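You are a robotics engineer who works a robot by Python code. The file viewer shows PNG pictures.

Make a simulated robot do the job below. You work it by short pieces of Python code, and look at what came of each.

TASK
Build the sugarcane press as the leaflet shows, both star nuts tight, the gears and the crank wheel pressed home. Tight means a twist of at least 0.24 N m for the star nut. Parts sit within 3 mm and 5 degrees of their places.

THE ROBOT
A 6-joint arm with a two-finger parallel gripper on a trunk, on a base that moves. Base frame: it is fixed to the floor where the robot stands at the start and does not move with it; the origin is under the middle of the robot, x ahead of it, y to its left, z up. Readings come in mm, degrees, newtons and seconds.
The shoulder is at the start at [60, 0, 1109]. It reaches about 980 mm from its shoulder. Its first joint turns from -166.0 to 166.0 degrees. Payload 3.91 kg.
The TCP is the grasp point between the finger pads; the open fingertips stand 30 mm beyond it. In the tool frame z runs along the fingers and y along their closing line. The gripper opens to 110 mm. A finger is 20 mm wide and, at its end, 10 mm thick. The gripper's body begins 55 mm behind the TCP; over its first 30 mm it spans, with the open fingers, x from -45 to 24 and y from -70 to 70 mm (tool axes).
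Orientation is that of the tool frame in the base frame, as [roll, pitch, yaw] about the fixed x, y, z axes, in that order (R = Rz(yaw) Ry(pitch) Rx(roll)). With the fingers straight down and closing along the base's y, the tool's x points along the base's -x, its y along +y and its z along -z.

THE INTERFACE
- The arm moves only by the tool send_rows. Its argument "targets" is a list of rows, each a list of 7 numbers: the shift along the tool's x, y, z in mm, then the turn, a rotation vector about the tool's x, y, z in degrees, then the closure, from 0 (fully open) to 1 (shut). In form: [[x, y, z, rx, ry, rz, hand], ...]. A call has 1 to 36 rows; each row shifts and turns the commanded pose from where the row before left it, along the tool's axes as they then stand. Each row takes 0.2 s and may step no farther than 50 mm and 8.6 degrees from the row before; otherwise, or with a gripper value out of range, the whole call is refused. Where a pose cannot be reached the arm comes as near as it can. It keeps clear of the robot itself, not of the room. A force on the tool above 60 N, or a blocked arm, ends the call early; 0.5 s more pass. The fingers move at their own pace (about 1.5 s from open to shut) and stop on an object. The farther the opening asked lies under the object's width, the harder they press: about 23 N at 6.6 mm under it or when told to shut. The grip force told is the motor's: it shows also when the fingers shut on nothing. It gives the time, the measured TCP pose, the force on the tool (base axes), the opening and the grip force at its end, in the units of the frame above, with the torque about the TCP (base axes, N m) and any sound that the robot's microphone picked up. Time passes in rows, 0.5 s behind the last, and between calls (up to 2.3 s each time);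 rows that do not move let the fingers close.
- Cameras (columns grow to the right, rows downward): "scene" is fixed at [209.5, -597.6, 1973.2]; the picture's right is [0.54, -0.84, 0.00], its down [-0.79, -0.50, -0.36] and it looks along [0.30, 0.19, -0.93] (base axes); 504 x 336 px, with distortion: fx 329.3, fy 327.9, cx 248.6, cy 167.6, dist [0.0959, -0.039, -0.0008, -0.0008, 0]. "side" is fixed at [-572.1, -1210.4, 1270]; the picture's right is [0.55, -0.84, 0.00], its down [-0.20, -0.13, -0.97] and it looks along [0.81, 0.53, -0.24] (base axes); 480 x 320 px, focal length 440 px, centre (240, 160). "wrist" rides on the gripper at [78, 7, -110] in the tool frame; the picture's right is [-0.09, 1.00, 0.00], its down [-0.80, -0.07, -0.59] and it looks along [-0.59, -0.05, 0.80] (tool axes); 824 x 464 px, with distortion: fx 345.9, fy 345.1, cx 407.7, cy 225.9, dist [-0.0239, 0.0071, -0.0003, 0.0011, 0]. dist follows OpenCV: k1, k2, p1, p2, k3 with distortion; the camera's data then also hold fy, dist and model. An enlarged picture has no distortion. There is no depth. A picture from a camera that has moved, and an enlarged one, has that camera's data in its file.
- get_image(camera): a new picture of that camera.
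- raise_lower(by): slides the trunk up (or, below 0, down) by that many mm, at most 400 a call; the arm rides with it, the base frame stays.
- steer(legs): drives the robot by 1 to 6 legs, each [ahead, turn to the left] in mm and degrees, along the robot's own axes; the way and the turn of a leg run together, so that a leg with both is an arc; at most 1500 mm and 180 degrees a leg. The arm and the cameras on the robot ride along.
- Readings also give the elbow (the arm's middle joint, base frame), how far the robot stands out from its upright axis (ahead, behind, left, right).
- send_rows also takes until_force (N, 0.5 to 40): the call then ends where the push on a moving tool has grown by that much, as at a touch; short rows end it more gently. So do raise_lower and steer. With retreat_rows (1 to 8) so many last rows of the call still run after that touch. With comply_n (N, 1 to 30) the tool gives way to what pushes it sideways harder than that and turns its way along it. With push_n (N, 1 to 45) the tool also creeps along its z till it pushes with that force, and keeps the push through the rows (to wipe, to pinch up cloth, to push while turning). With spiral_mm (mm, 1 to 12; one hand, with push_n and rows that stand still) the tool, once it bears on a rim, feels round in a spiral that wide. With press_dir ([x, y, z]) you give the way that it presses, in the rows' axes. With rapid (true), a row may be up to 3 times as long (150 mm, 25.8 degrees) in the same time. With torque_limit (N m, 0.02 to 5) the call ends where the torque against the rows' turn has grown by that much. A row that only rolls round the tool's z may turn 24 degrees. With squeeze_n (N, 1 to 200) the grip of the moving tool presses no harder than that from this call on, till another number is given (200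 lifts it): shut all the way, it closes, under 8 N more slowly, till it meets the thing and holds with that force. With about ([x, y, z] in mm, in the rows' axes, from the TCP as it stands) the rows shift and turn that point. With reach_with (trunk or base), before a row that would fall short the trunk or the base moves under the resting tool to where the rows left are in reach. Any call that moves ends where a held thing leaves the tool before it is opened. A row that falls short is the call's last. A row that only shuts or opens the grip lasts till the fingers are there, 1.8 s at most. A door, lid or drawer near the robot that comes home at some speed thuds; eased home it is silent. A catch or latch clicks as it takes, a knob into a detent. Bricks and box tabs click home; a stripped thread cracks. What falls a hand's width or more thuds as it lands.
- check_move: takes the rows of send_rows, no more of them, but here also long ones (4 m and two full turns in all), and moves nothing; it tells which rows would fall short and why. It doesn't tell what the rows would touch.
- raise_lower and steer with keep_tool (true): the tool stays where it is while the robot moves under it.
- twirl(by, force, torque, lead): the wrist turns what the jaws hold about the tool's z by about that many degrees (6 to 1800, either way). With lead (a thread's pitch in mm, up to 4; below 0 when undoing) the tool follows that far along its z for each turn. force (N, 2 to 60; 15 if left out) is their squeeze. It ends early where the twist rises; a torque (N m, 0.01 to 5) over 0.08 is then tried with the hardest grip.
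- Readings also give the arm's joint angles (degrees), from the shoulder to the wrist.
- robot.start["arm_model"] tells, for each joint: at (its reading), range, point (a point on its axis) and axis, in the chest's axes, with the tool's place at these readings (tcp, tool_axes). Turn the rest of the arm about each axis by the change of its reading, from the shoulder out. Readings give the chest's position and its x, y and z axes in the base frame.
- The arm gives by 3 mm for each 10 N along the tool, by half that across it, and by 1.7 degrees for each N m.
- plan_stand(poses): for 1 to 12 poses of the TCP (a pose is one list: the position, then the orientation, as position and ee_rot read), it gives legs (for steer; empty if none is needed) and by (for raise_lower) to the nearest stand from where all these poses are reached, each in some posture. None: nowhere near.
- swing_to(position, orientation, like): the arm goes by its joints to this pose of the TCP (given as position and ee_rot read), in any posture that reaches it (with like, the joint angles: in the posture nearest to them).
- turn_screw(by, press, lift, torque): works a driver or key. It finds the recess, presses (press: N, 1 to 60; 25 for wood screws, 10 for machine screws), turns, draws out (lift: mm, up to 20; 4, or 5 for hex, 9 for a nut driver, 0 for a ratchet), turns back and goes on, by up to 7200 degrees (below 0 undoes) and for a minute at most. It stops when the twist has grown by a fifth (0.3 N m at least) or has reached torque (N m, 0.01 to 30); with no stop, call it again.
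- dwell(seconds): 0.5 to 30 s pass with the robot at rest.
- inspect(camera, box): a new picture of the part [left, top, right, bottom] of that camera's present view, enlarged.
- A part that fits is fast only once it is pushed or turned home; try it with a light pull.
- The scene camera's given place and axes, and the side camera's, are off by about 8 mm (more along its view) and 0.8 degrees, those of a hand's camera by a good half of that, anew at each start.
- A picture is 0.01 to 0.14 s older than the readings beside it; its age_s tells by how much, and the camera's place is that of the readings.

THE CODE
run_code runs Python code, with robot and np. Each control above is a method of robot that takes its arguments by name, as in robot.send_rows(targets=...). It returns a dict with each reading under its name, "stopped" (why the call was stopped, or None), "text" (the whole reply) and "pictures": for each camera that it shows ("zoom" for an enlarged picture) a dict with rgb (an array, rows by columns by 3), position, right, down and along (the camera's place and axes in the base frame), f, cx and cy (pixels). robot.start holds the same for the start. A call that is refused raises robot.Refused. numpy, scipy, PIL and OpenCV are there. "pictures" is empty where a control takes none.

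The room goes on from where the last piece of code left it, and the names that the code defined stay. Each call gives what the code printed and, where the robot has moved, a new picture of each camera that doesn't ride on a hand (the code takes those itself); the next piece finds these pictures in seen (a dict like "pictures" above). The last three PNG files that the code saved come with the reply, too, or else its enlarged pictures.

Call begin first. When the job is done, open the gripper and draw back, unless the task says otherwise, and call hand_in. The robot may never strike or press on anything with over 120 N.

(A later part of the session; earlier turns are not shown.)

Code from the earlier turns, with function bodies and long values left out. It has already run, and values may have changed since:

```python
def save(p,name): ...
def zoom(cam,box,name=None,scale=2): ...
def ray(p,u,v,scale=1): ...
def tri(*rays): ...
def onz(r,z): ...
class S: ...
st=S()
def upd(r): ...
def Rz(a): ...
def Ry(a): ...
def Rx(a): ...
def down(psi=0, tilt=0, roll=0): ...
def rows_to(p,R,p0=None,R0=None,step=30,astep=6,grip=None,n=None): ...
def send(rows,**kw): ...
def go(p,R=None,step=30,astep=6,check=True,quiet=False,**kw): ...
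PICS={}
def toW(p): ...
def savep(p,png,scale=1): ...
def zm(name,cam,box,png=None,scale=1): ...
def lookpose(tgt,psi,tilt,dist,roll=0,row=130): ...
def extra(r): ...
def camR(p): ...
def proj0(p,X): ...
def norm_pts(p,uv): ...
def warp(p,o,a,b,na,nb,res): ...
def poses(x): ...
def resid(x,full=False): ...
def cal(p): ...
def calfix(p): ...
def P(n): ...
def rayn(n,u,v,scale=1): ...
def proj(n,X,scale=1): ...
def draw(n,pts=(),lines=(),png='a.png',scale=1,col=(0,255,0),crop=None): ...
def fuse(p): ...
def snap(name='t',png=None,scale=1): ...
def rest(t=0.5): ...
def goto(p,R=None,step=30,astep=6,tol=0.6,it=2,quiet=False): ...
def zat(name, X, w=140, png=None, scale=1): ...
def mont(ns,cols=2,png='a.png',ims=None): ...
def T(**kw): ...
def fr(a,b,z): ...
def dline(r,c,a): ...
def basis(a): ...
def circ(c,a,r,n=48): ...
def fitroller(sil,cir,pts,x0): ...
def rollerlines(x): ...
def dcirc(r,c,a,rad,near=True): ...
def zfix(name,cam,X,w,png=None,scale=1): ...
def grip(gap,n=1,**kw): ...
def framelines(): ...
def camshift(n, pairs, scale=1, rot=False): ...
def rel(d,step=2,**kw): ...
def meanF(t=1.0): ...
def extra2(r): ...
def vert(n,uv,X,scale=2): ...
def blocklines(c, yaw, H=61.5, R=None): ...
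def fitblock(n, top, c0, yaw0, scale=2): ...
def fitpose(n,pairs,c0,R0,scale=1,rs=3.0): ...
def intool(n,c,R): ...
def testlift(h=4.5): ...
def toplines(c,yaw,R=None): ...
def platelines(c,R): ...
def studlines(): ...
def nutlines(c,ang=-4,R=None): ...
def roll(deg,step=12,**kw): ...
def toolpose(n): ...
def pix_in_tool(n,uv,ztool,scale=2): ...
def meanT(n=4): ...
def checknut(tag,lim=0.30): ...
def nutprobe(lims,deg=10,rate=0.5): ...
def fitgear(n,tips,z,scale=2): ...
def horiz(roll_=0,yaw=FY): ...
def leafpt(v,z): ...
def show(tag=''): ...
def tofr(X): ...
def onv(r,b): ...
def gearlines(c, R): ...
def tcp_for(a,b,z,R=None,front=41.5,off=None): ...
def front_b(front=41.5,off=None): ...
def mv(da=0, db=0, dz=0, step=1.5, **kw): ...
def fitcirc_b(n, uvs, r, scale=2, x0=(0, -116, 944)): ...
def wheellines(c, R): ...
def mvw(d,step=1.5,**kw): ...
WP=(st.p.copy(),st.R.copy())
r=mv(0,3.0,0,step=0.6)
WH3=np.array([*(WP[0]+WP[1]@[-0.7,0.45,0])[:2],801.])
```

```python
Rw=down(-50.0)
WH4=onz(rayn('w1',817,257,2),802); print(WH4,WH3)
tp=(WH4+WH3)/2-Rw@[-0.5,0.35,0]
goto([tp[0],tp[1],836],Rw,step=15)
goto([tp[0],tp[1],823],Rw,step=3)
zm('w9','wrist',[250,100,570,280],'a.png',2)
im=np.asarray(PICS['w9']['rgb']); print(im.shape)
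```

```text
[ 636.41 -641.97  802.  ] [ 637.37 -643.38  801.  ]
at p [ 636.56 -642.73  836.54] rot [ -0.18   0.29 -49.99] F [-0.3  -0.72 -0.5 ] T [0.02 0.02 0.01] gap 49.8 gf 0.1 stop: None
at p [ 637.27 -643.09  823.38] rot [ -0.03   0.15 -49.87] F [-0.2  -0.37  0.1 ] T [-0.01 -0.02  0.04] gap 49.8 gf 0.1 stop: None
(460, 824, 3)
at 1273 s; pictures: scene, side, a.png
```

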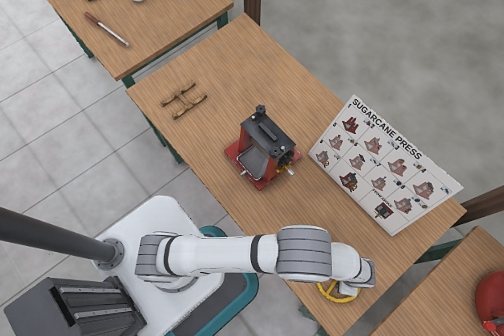

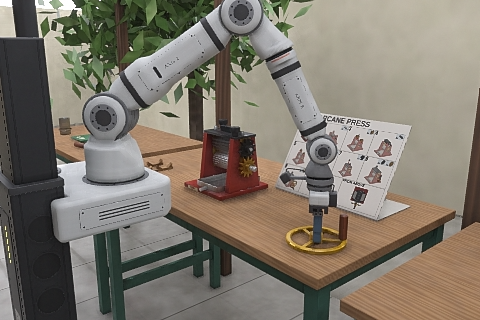

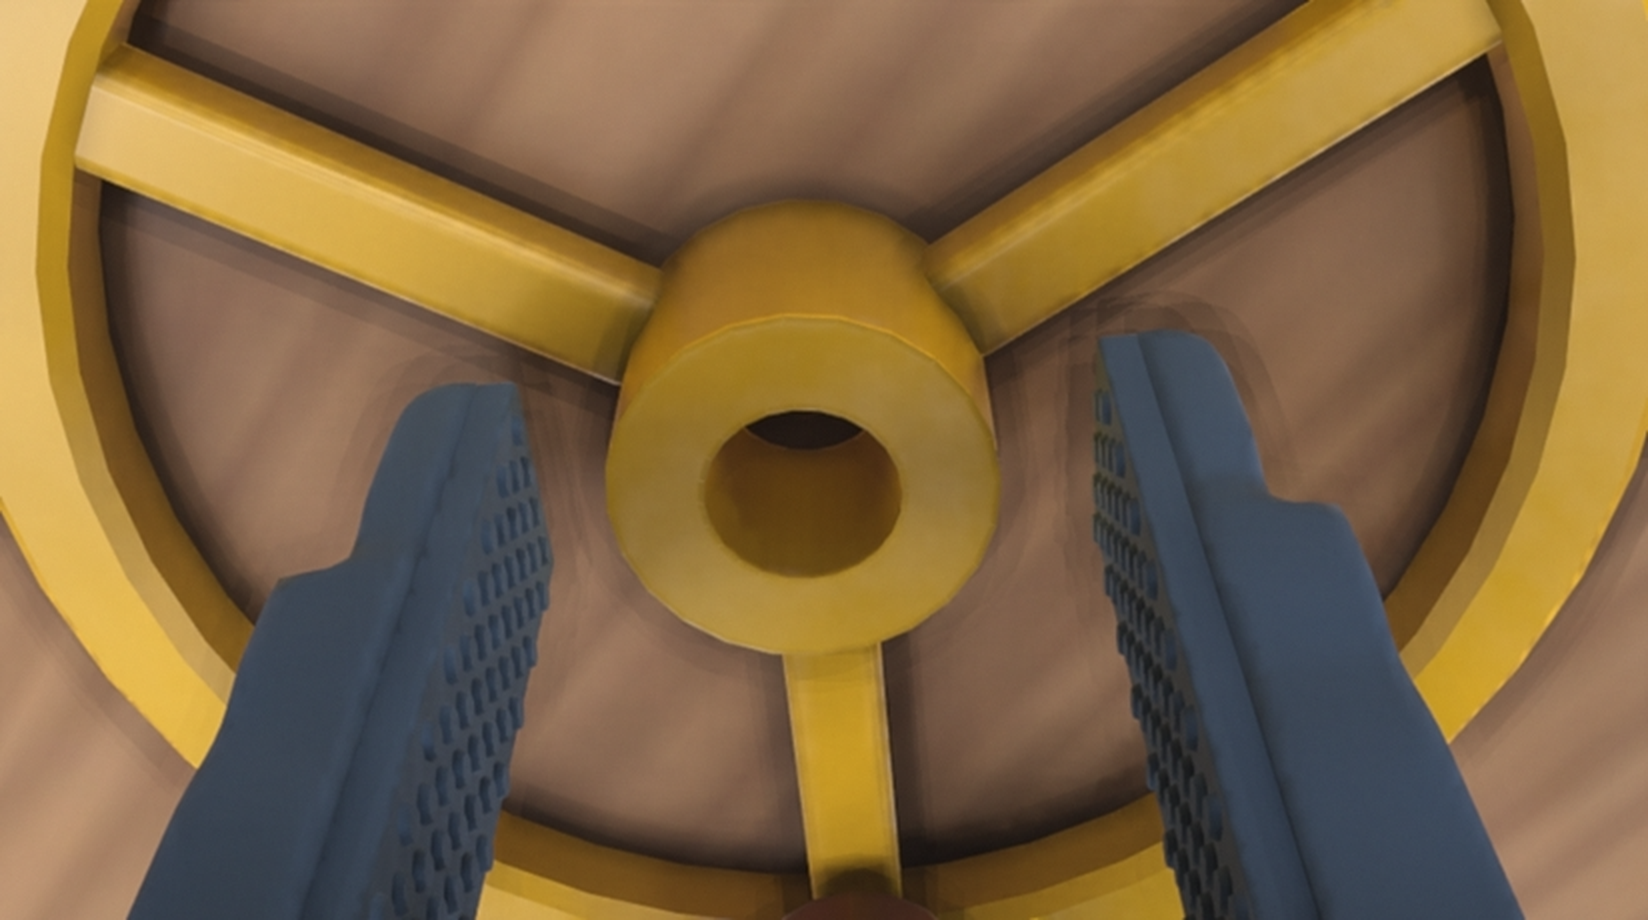

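```python
mvw(st.R@np.array([0,-0.5,3.4]),step=0.9,until_force=3); meanF(0.5)
grip(0); meanF(0.5)
zm('w10','wrist',[250,100,570,280],'a.png',2)
testlift(4.5)
zm('w11','wrist',[250,100,570,280],'b.png',2)
snap('w12','c.png',2)
```

```text
end p [ 637.92 -644.55  818.8 ] F [-0.51  0.99  1.2 ]
  p [ 637.44 -644.03  819.49] Fmean [-0.1   0.08 -0.02] T [-0.   -0.03 -0.02] gap 49.8
   >> mean force: [0.15, -0.16, 0.54]
grip p [ 638.11 -644.49  818.7 ] rot [  0.    0.2 -49.8] F [0.5  1.09 1.4 ] T [ 0.06 -0.01  0.02] gap 33.8 gf 23.0 stop: None
  p [ 637.58 -643.86  819.27] Fmean [-0.71  0.63  1.34] T [-0.05 -0.03 -0.03] gap 33.8
rel p [ 638.43 -643.14  823.  ] rot [ -0.1   0.2 -49.8] F [ 0.38  0.12 -4.1 ] T [-0.01  0.02  0.01] gap 33.8 gf 22.7 stop: None
  p [ 638.09 -644.49  822.93] Fmean [-0.03 -0.27 -4.3 ] T [ 0.   -0.01  0.  ] gap 33.8
  p [ 637.12 -643.83  823.72] Fmean [ 0.13 -0.06 -4.12] T [ 0.03  0.01 -0.01] gap 33.8
at 1281 s; pictures: scene, side, a.png, b.png, c.png
```

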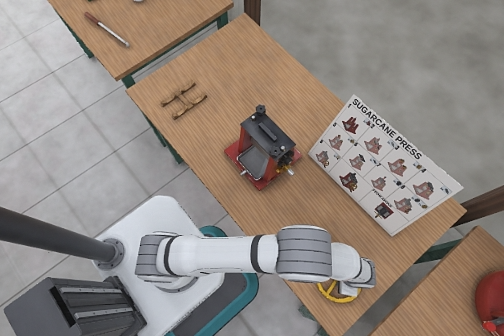

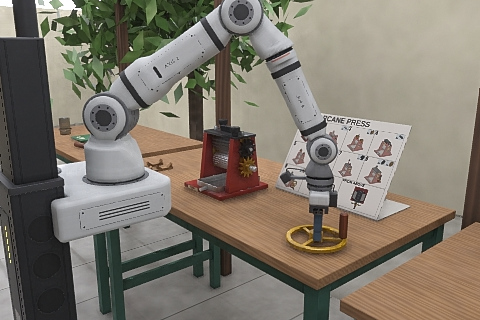

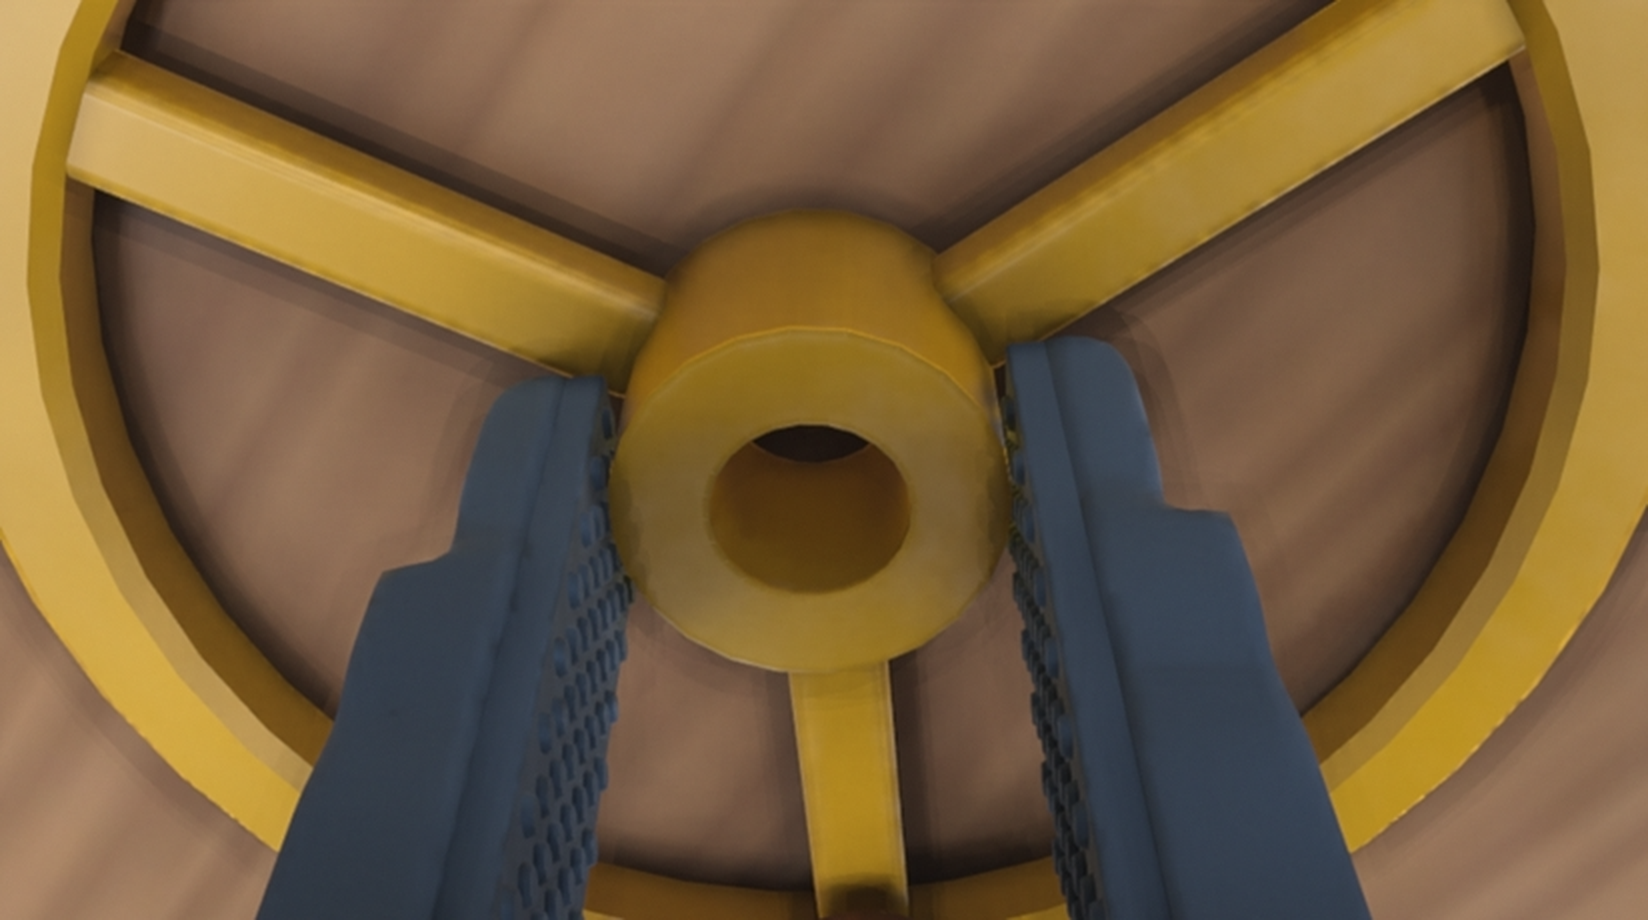

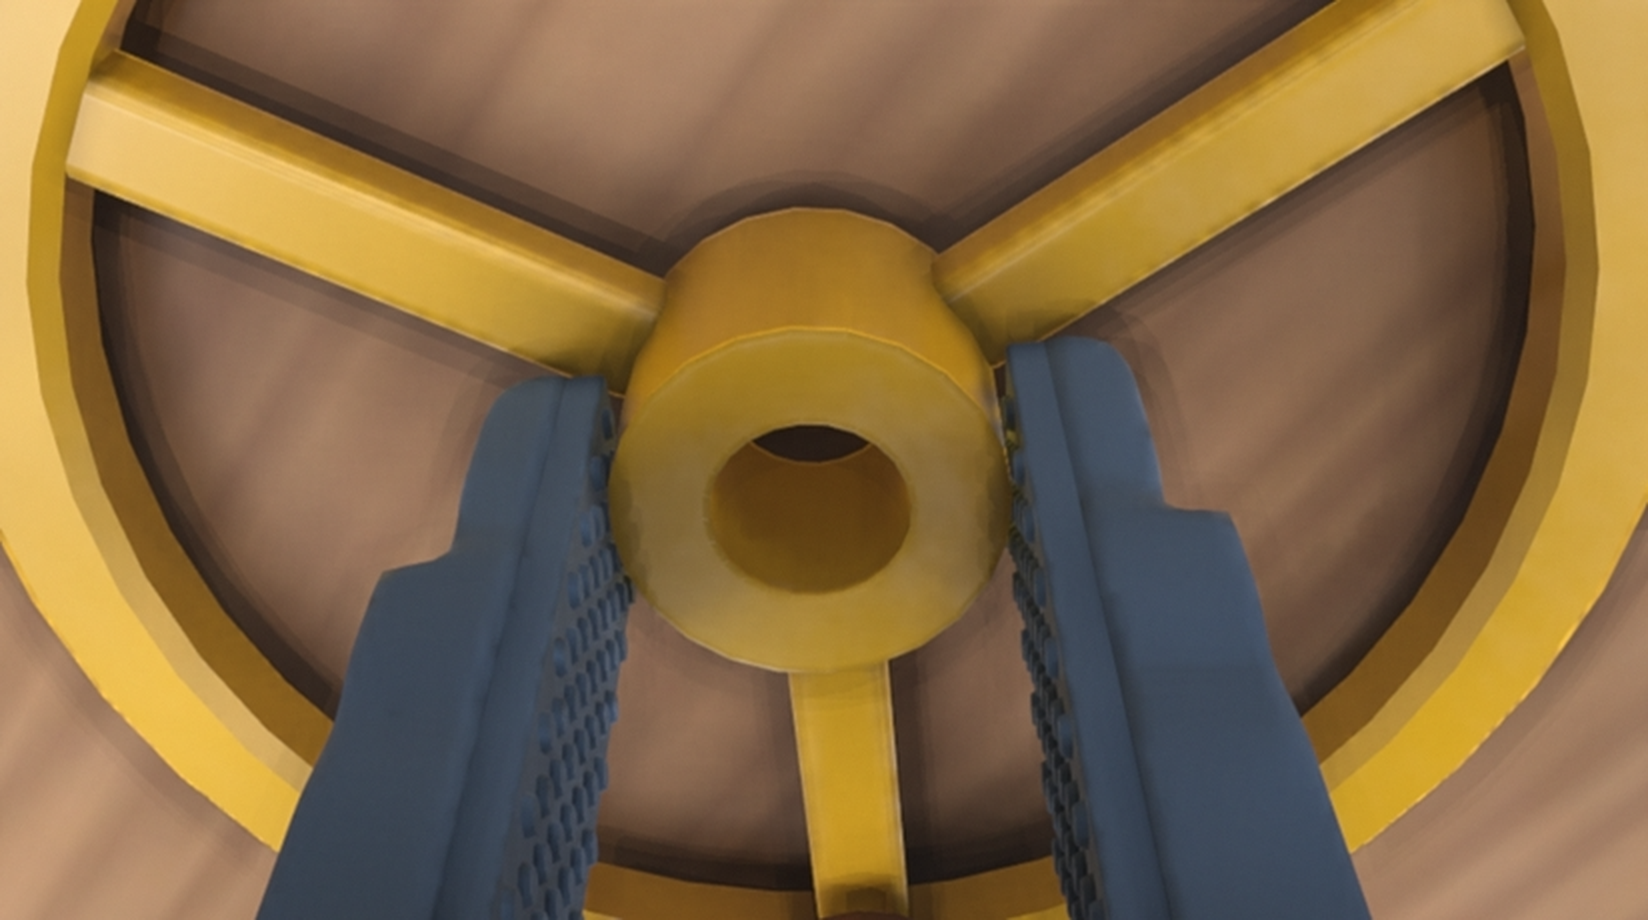

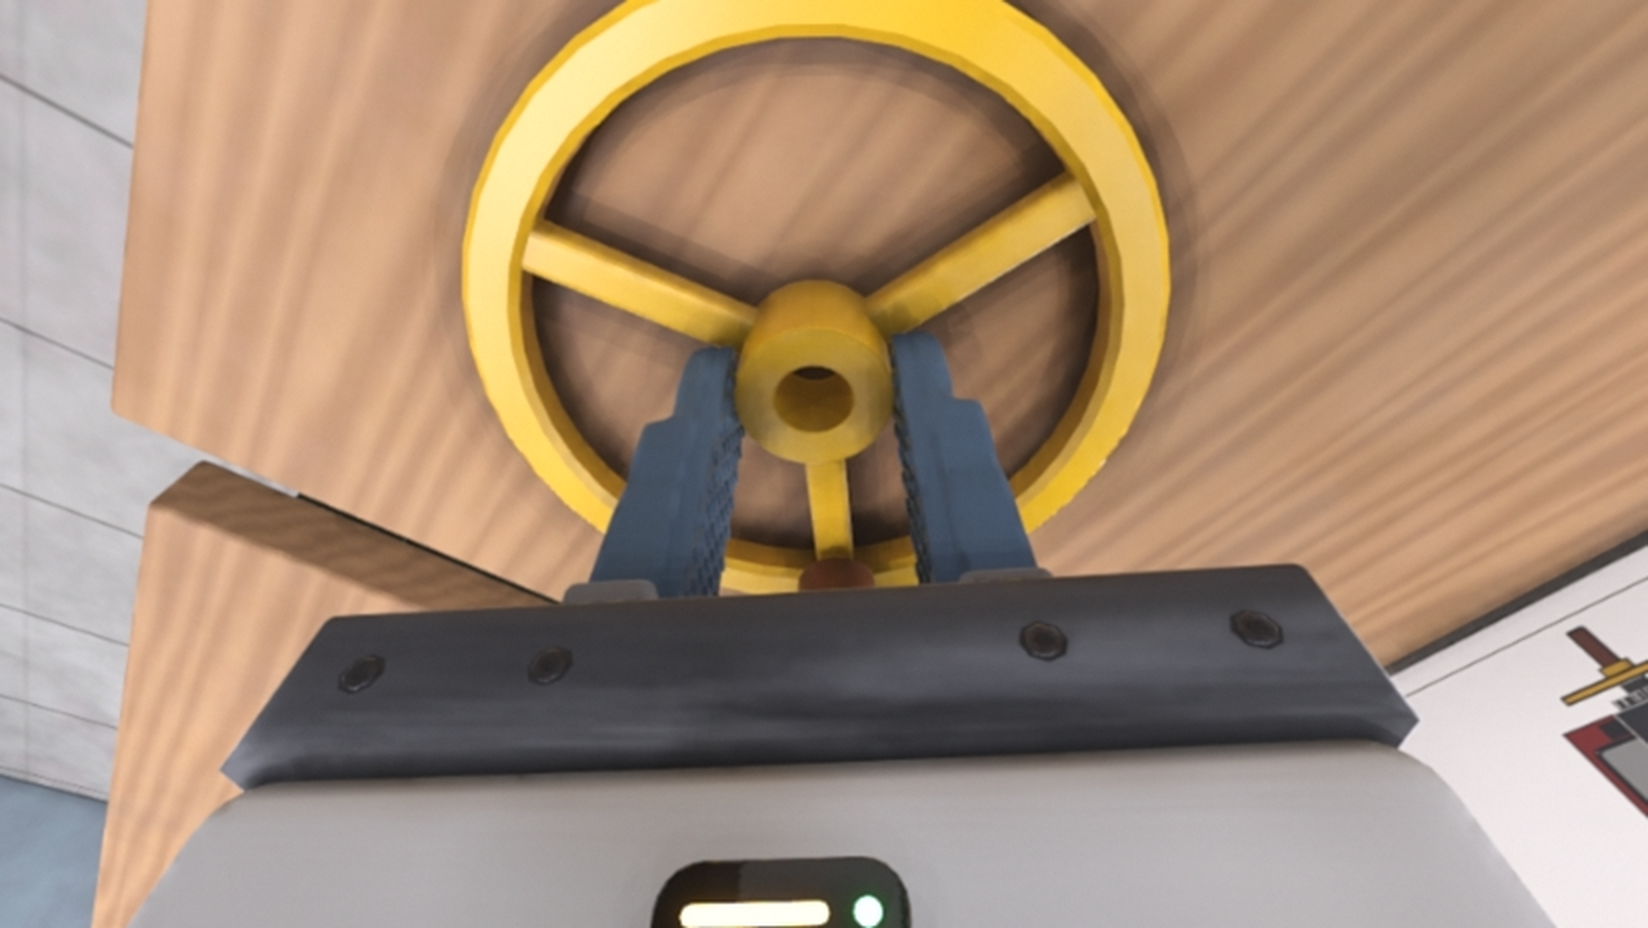

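```python
go([637,-643,860],step=8)
go([738,-420,905],down(-90),step=15,astep=3); rest()
rows=rows_to([738,-415,905],horiz(),astep=4)
print(robot.check_move(targets=rows)['text'])
go([738,-418,905],down(-90,40),astep=3); meanF(1)
zm('w13','wrist',[250,100,570,280],'a.png',2)
```

```text
go p [ 637.67 -643.38  860.4 ] rot [ -0.1   0.2 -49.8] F [ 0.4  -0.61 -4.6 ] T [-0.02  0.02  0.01] gap 33.8 gf 22.6 stop: None
go p [ 737.43 -419.01  903.6 ] rot [  0.   -0.4 -89.9] F [ 0.93  0.7  -4.3 ] T [0.01 0.   0.01] gap 33.8 gf 22.4 stop: None
every row is in reach
go p [ 738.26 -417.29  905.8 ] rot [  0.2  39.8 -90. ] F [ 0.02  0.95 -3.8 ] T [-0.13  0.   -0.03] gap 33.8 gf 23.0 stop: None
  p [ 739.66 -417.44  906.17] Fmean [ 0.04  0.01 -4.1 ] T [-0.07 -0.    0.01] gap 33.8
at 1291 s; pictures: scene, side, a.png
```

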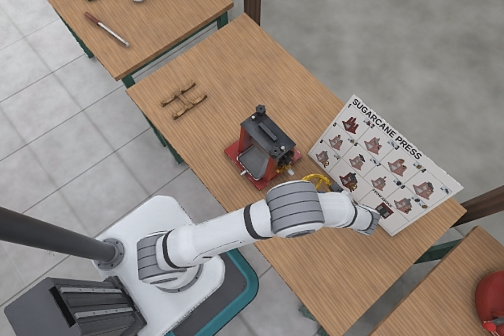

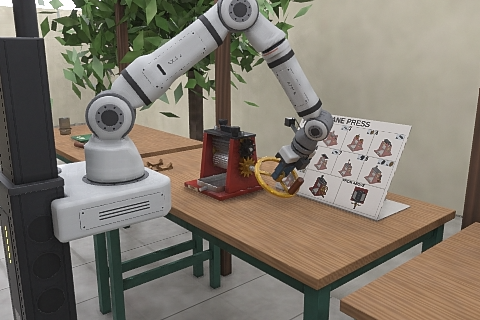

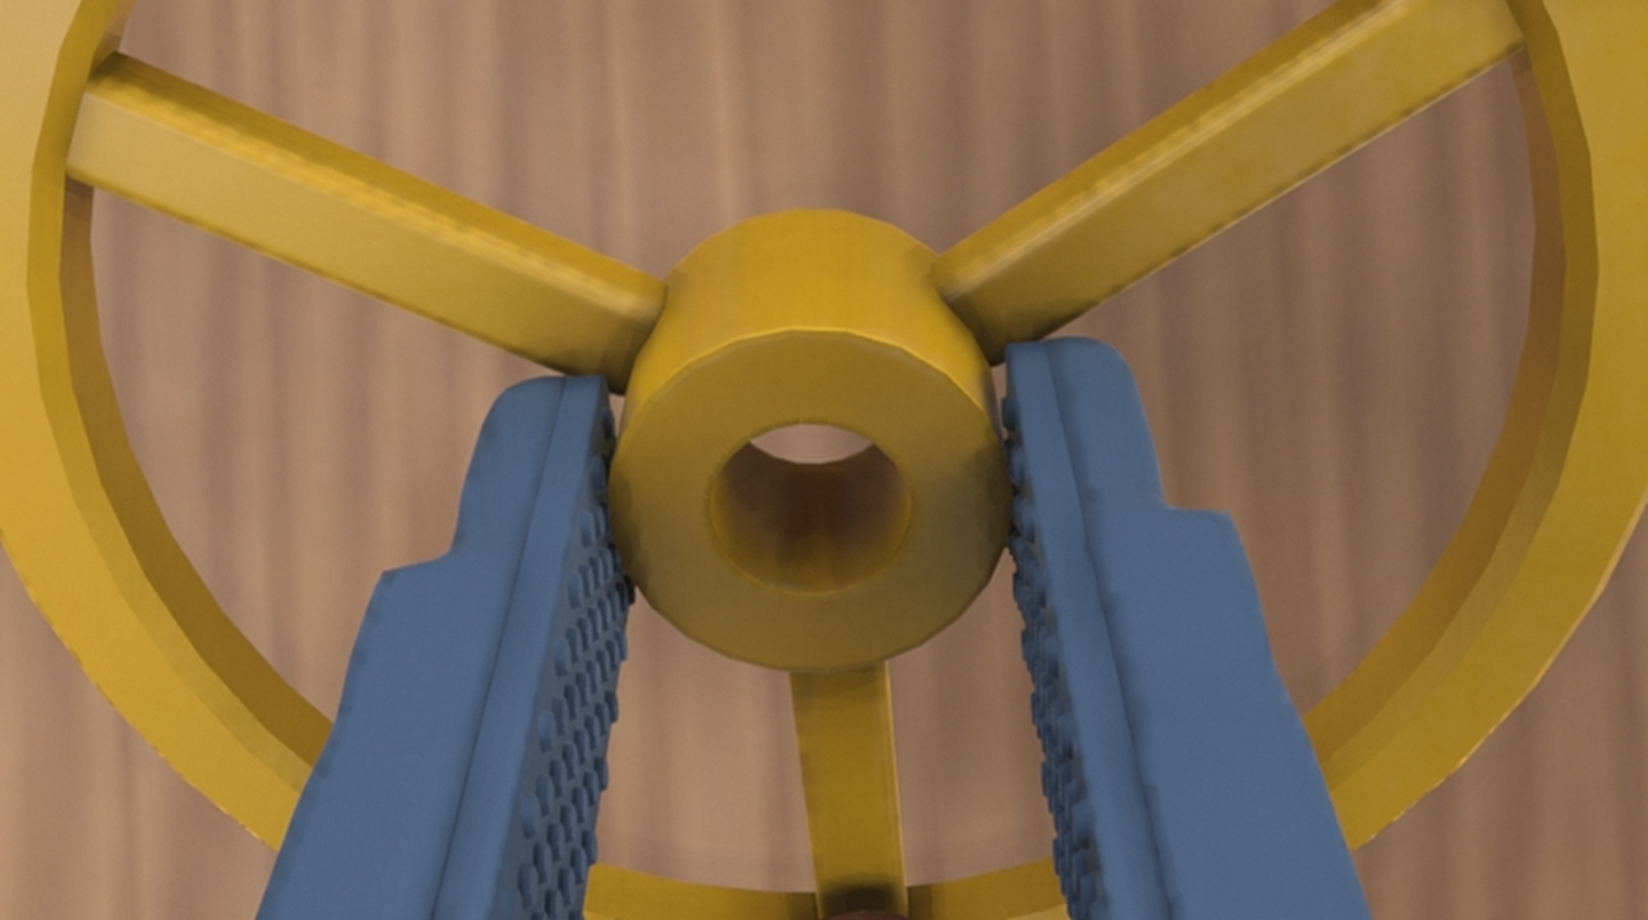

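```python
go([738,-412,905],horiz(),astep=3); meanF(1)
zm('w14','wrist',[250,100,570,280],'a.png',2)
GO=pix_in_tool('w14',(810,509),17.3); print(GO); GO[2]=0
for uv in [(862,890),(85,130),(1500,12)]:
    q=pix_in_tool('w14',uv,30.3); print(q, np.degrees(np.arctan2(q[1]-GO[1],q[0]-GO[0])).round(1))
WF=39.5
goto(tcp_for(0.3,-205,882.3,front=WF),horiz(),step=10)
snap('w15','b.png',2)
zfix('s1','side',fr(0,-160,880),130,'c.png',2)
```

```text
go p [ 735.33 -413.16  904.7 ] rot [ 0.22  0.45 -0.3 ] F [ 1.15 -1.01 -4.5 ] T [-0.11 -0.   -0.01] gap 33.8 gf 22.9 stop: None
  p [ 736.71 -413.02  904.34] Fmean [ 0.2   0.03 -4.26] T [-0.12  0.03  0.01] gap 33.8
[ 1.02  0.3  17.3 ]
[-57.58   0.81  30.3 ] 179.5
[ 34.44 -56.62  30.3 ] -59.6
[34.17 57.6  30.3 ] 60.0
at p [ 739.55 -395.61  881.85] rot [-0.16  0.15  0.4 ] F [-0.05  0.51 -3.7 ] T [-0.14 -0.01  0.  ] gap 33.8 gf 23.2 stop: None
at 1299 s; pictures: scene, side, a.png, b.png, c.png
```

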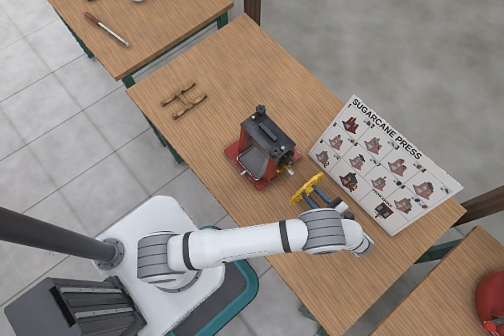

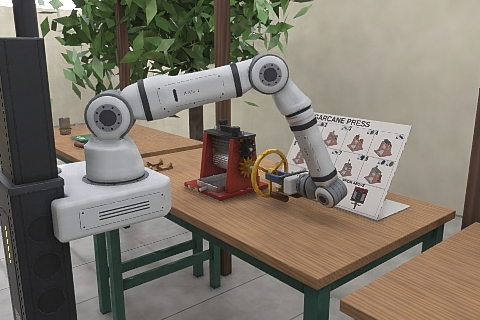

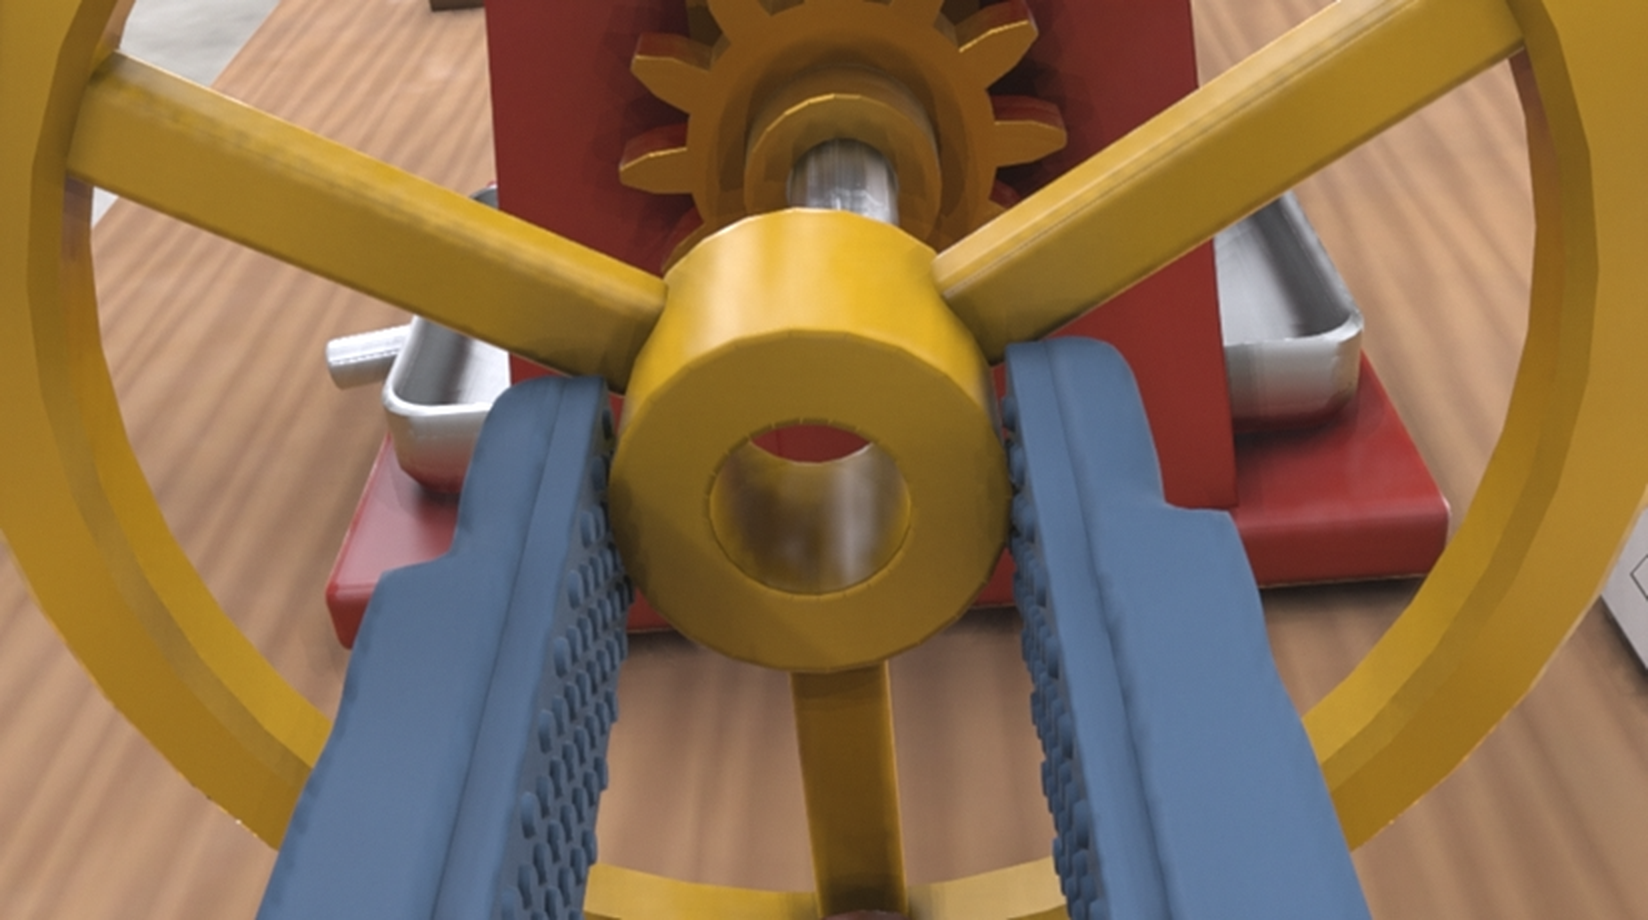

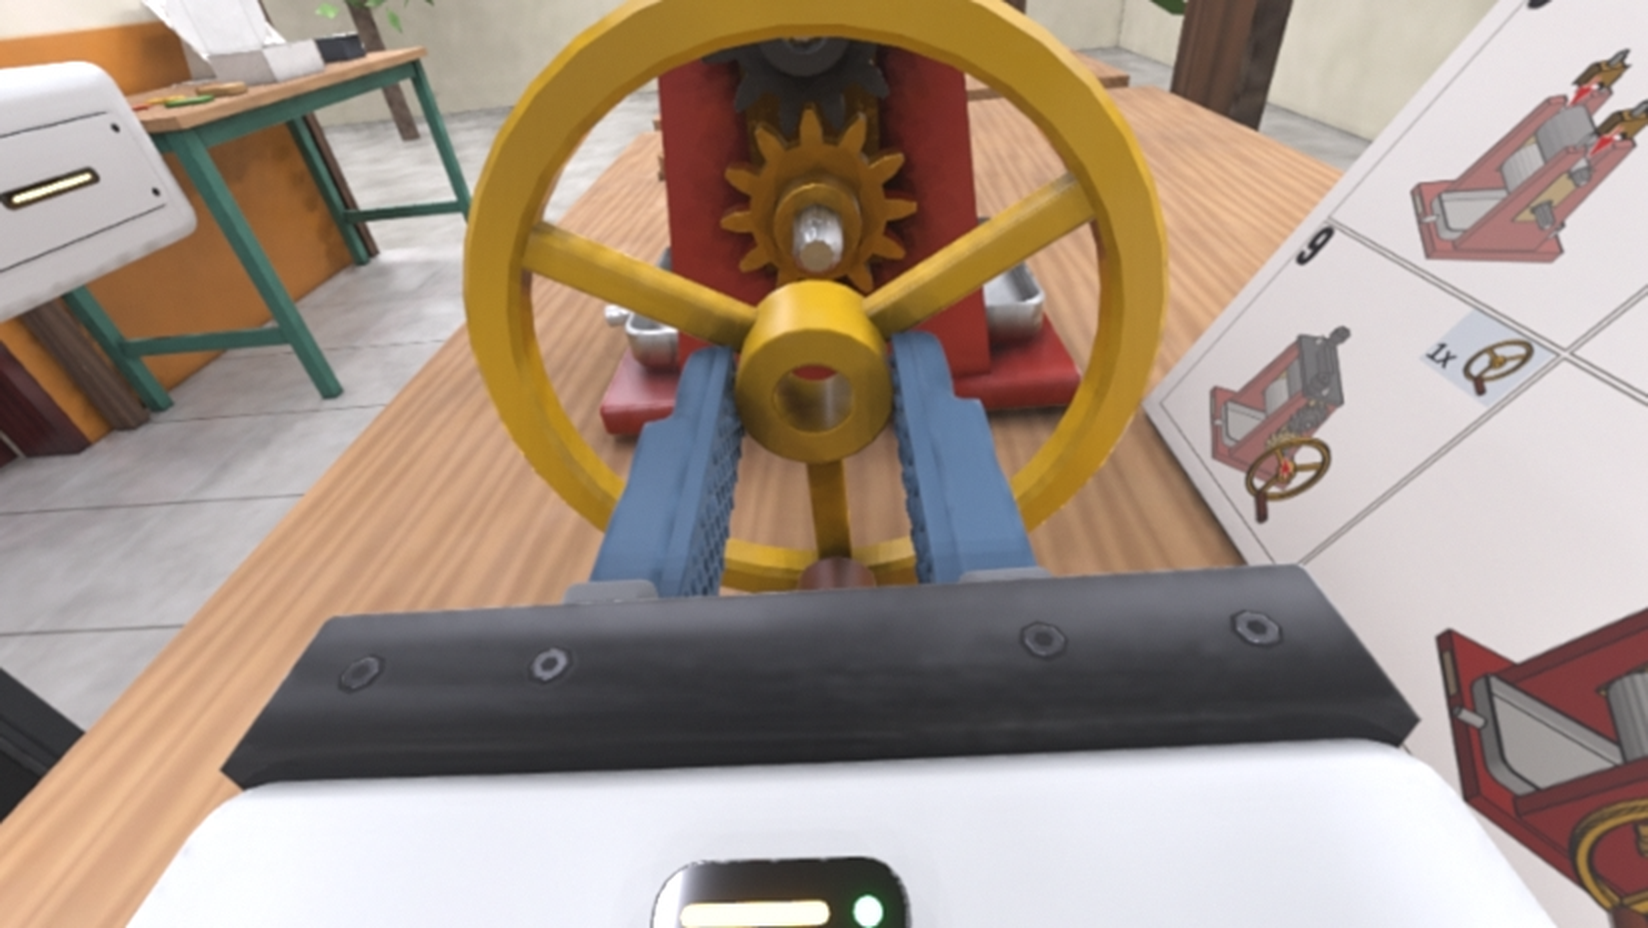

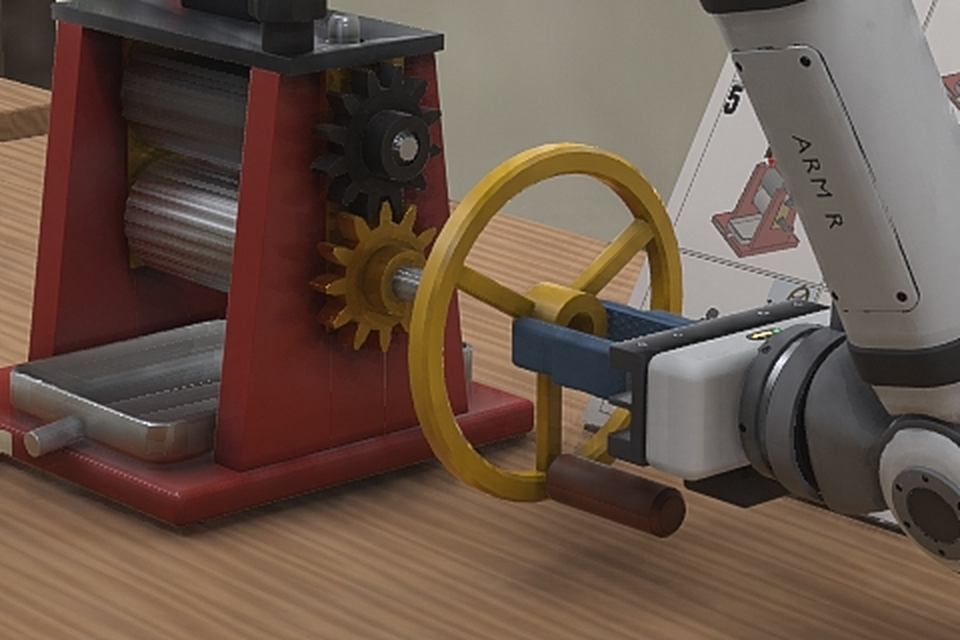

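```python
GO=np.array([1.1,0.3,0])
goto(tcp_for(0.2,-170,882.2,front=WF),horiz(),step=10)
goto(tcp_for(0.2,-153,882.2,front=WF),horiz(),step=5)
meanF(0.5); print('front',front_b(WF))
for k in range(5):
    r=mv(0,5,0,step=1.0,until_force=4); meanF(0.5); print('front',front_b(WF))
    if r['stopped']: break
zm('w16','wrist',[250,100,570,280],'a.png',2)
zfix('s1','scene',fr(0,-130,920),60,'b.png',2)
```

```text
at p [ 737.27 -360.08  881.26] rot [-0.11 -0.02 -0.07] F [-0.25  0.13 -4.4 ] T [-0.15  0.01  0.  ] gap 33.8 gf 23.3 stop: None
at p [ 739.33 -343.61  880.96] rot [-0.09 -0.03 -0.09] F [ 0.07  0.44 -4.5 ] T [-0.11 -0.   -0.01] gap 33.8 gf 23.0 stop: None
  p [ 739.23 -343.59  881.01] Fmean [ 0.52 -0.01 -4.11] T [-0.11 -0.04  0.  ] gap 33.8
front [   1.04 -153.4   882.08]
  endF [ 0.25 -0.13 -4.6 ] []
  p [ 738.68 -338.9   880.3 ] Fmean [ 0.02  0.07 -4.26] T [-0.1   0.03  0.01] gap 33.8
front [   0.46 -148.71  881.34]
  endF [-0.42 -0.34 -4.4 ] []
  p [ 739.19 -334.83  880.17] Fmean [-0.   -0.02 -4.36] T [-0.12  0.05  0.  ] gap 33.8
front [   1.08 -144.64  881.19]
  endF [ 0.11 -0.7  -4.7 ] []
  p [ 738.06 -328.95  881.29] Fmean [ 0.09  0.22 -4.23] T [-0.1  -0.01 -0.02] gap 33.8
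front [  -0.05 -138.75  882.33]
  endF [ 0.31 -0.32 -4.2 ] []
  p [ 738.07 -324.47  880.48] Fmean [ 0.11  0.   -4.05] T [-0.07 -0.    0.02] gap 33.8
front [  -0.02 -134.27  881.53]
  endF [-0.36 -0.53 -6.4 ] []
  p [ 739.17 -318.98  880.78] Fmean [-0.29  0.   -6.62] T [-0.2   0.   -0.02] gap 33.8
front [   1.03 -128.78  881.72]
at 1318 s; pictures: scene, side, a.png, b.png
```

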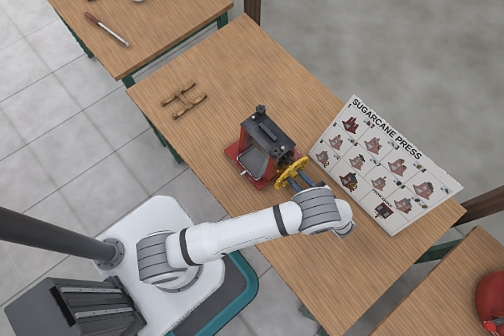

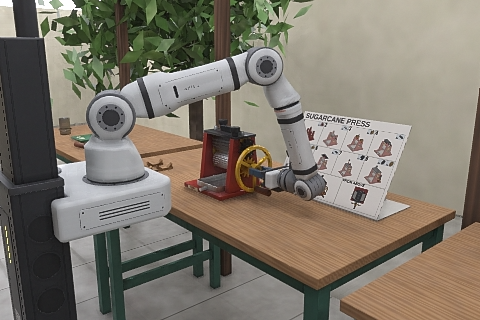

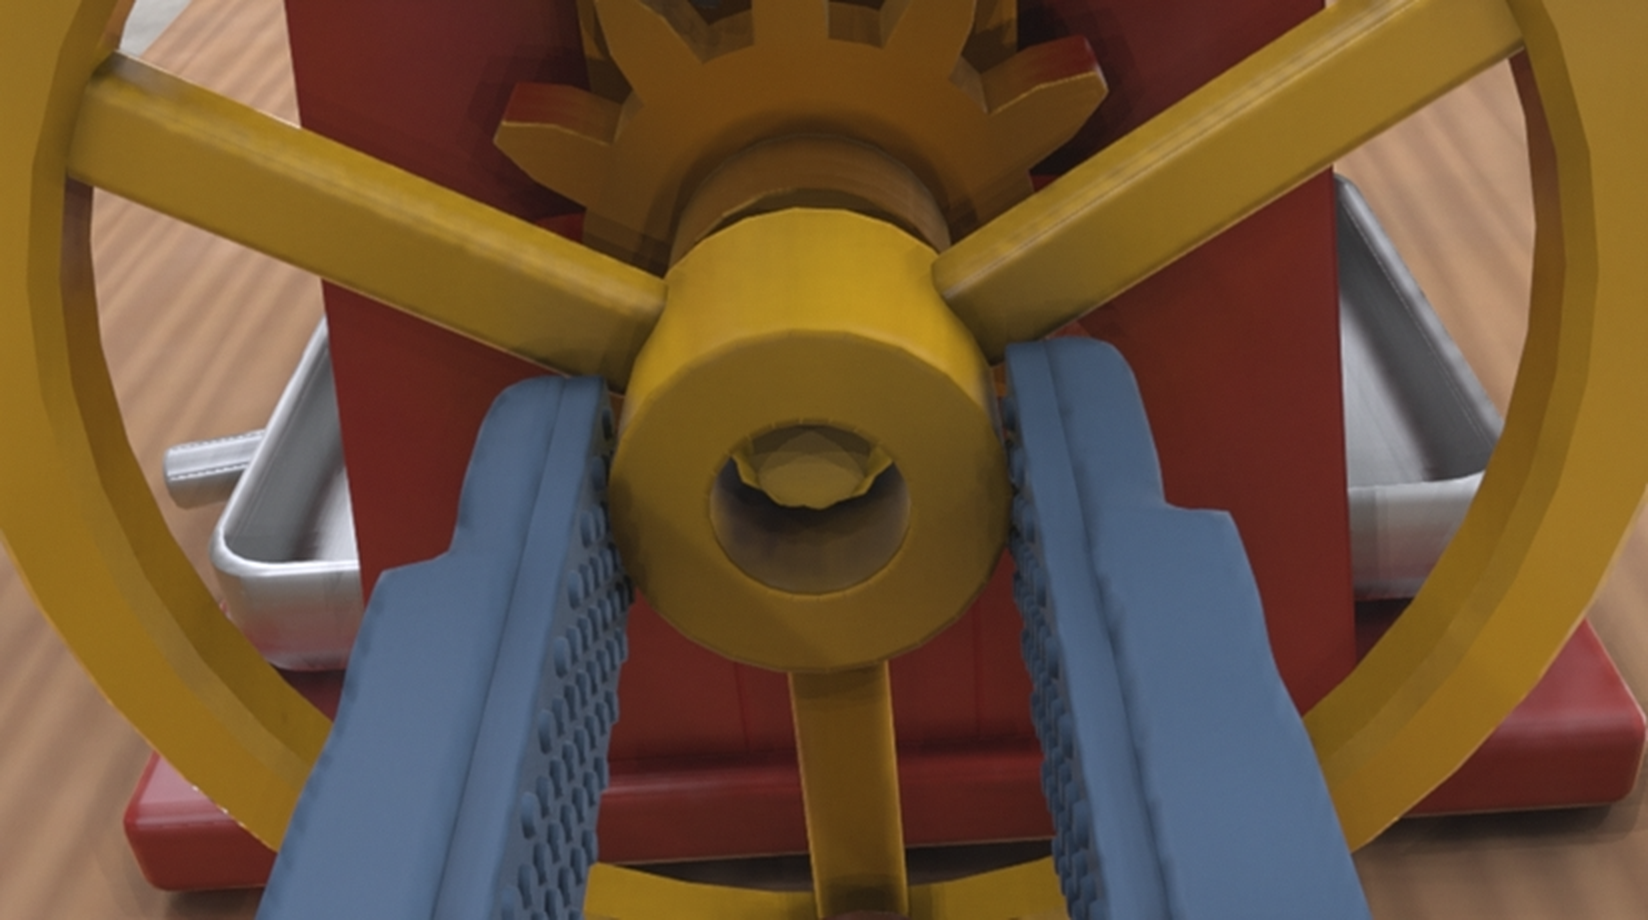

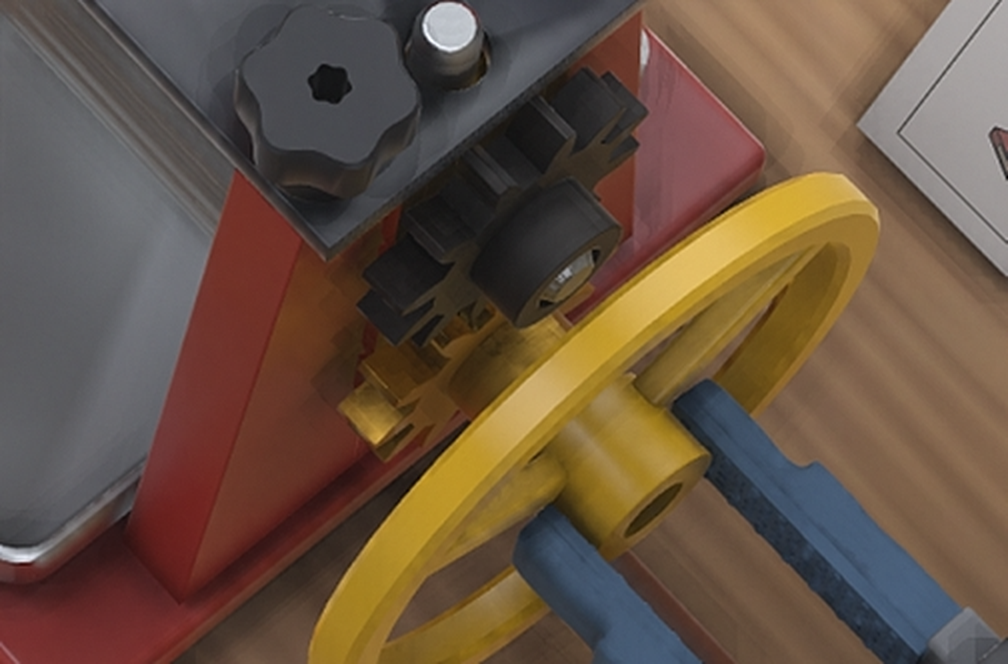

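```python
mv(0,0,-0.5); meanF(0.5)
r=mv(0,4,0,step=1.0,until_force=4); meanF(0.5); print('front',front_b(WF))
if not r['stopped']:
    r=mv(0,14,0,step=0.7,until_force=7); meanF(0.5); print('front',front_b(WF))
zm('w17','wrist',[250,100,570,280],'a.png',2)
zfix('s1','scene',fr(0,-125,920),60,'b.png',2)
snap('w18','c.png',2)
```

```text
endF [-0.51 -0.05 -4.8 ] []
  p [ 739.25 -318.8   880.5 ] Fmean [-0.27  0.4  -4.41] T [-0.17 -0.02 -0.01] gap 33.8
  endF [ 0.03 -0.1  -4.6 ] []
  p [ 739.11 -313.48  880.83] Fmean [-0.48  0.14 -3.87] T [-0.15  0.01 -0.01] gap 33.8
front [   1.11 -123.29  881.92]
   >> heard: snap | stopped in row 15: the force on the tool changed by as much as was asked; the commanded pose now lies on the row's line, as far along as the tool got
  STOP stopped in row 15: the force on the tool changed by as much 
  endF [ 1.7  -1.78 -3.7 ] ['heard: snap']
  p [ 738.77 -308.33  880.29] Fmean [ 1.59 -2.3  -3.11] T [ 0.01 -0.01 -0.21] gap 33.8
front [   0.69 -118.13  881.47]
at 1324 s; pictures: scene, side, a.png, b.png, c.png
```

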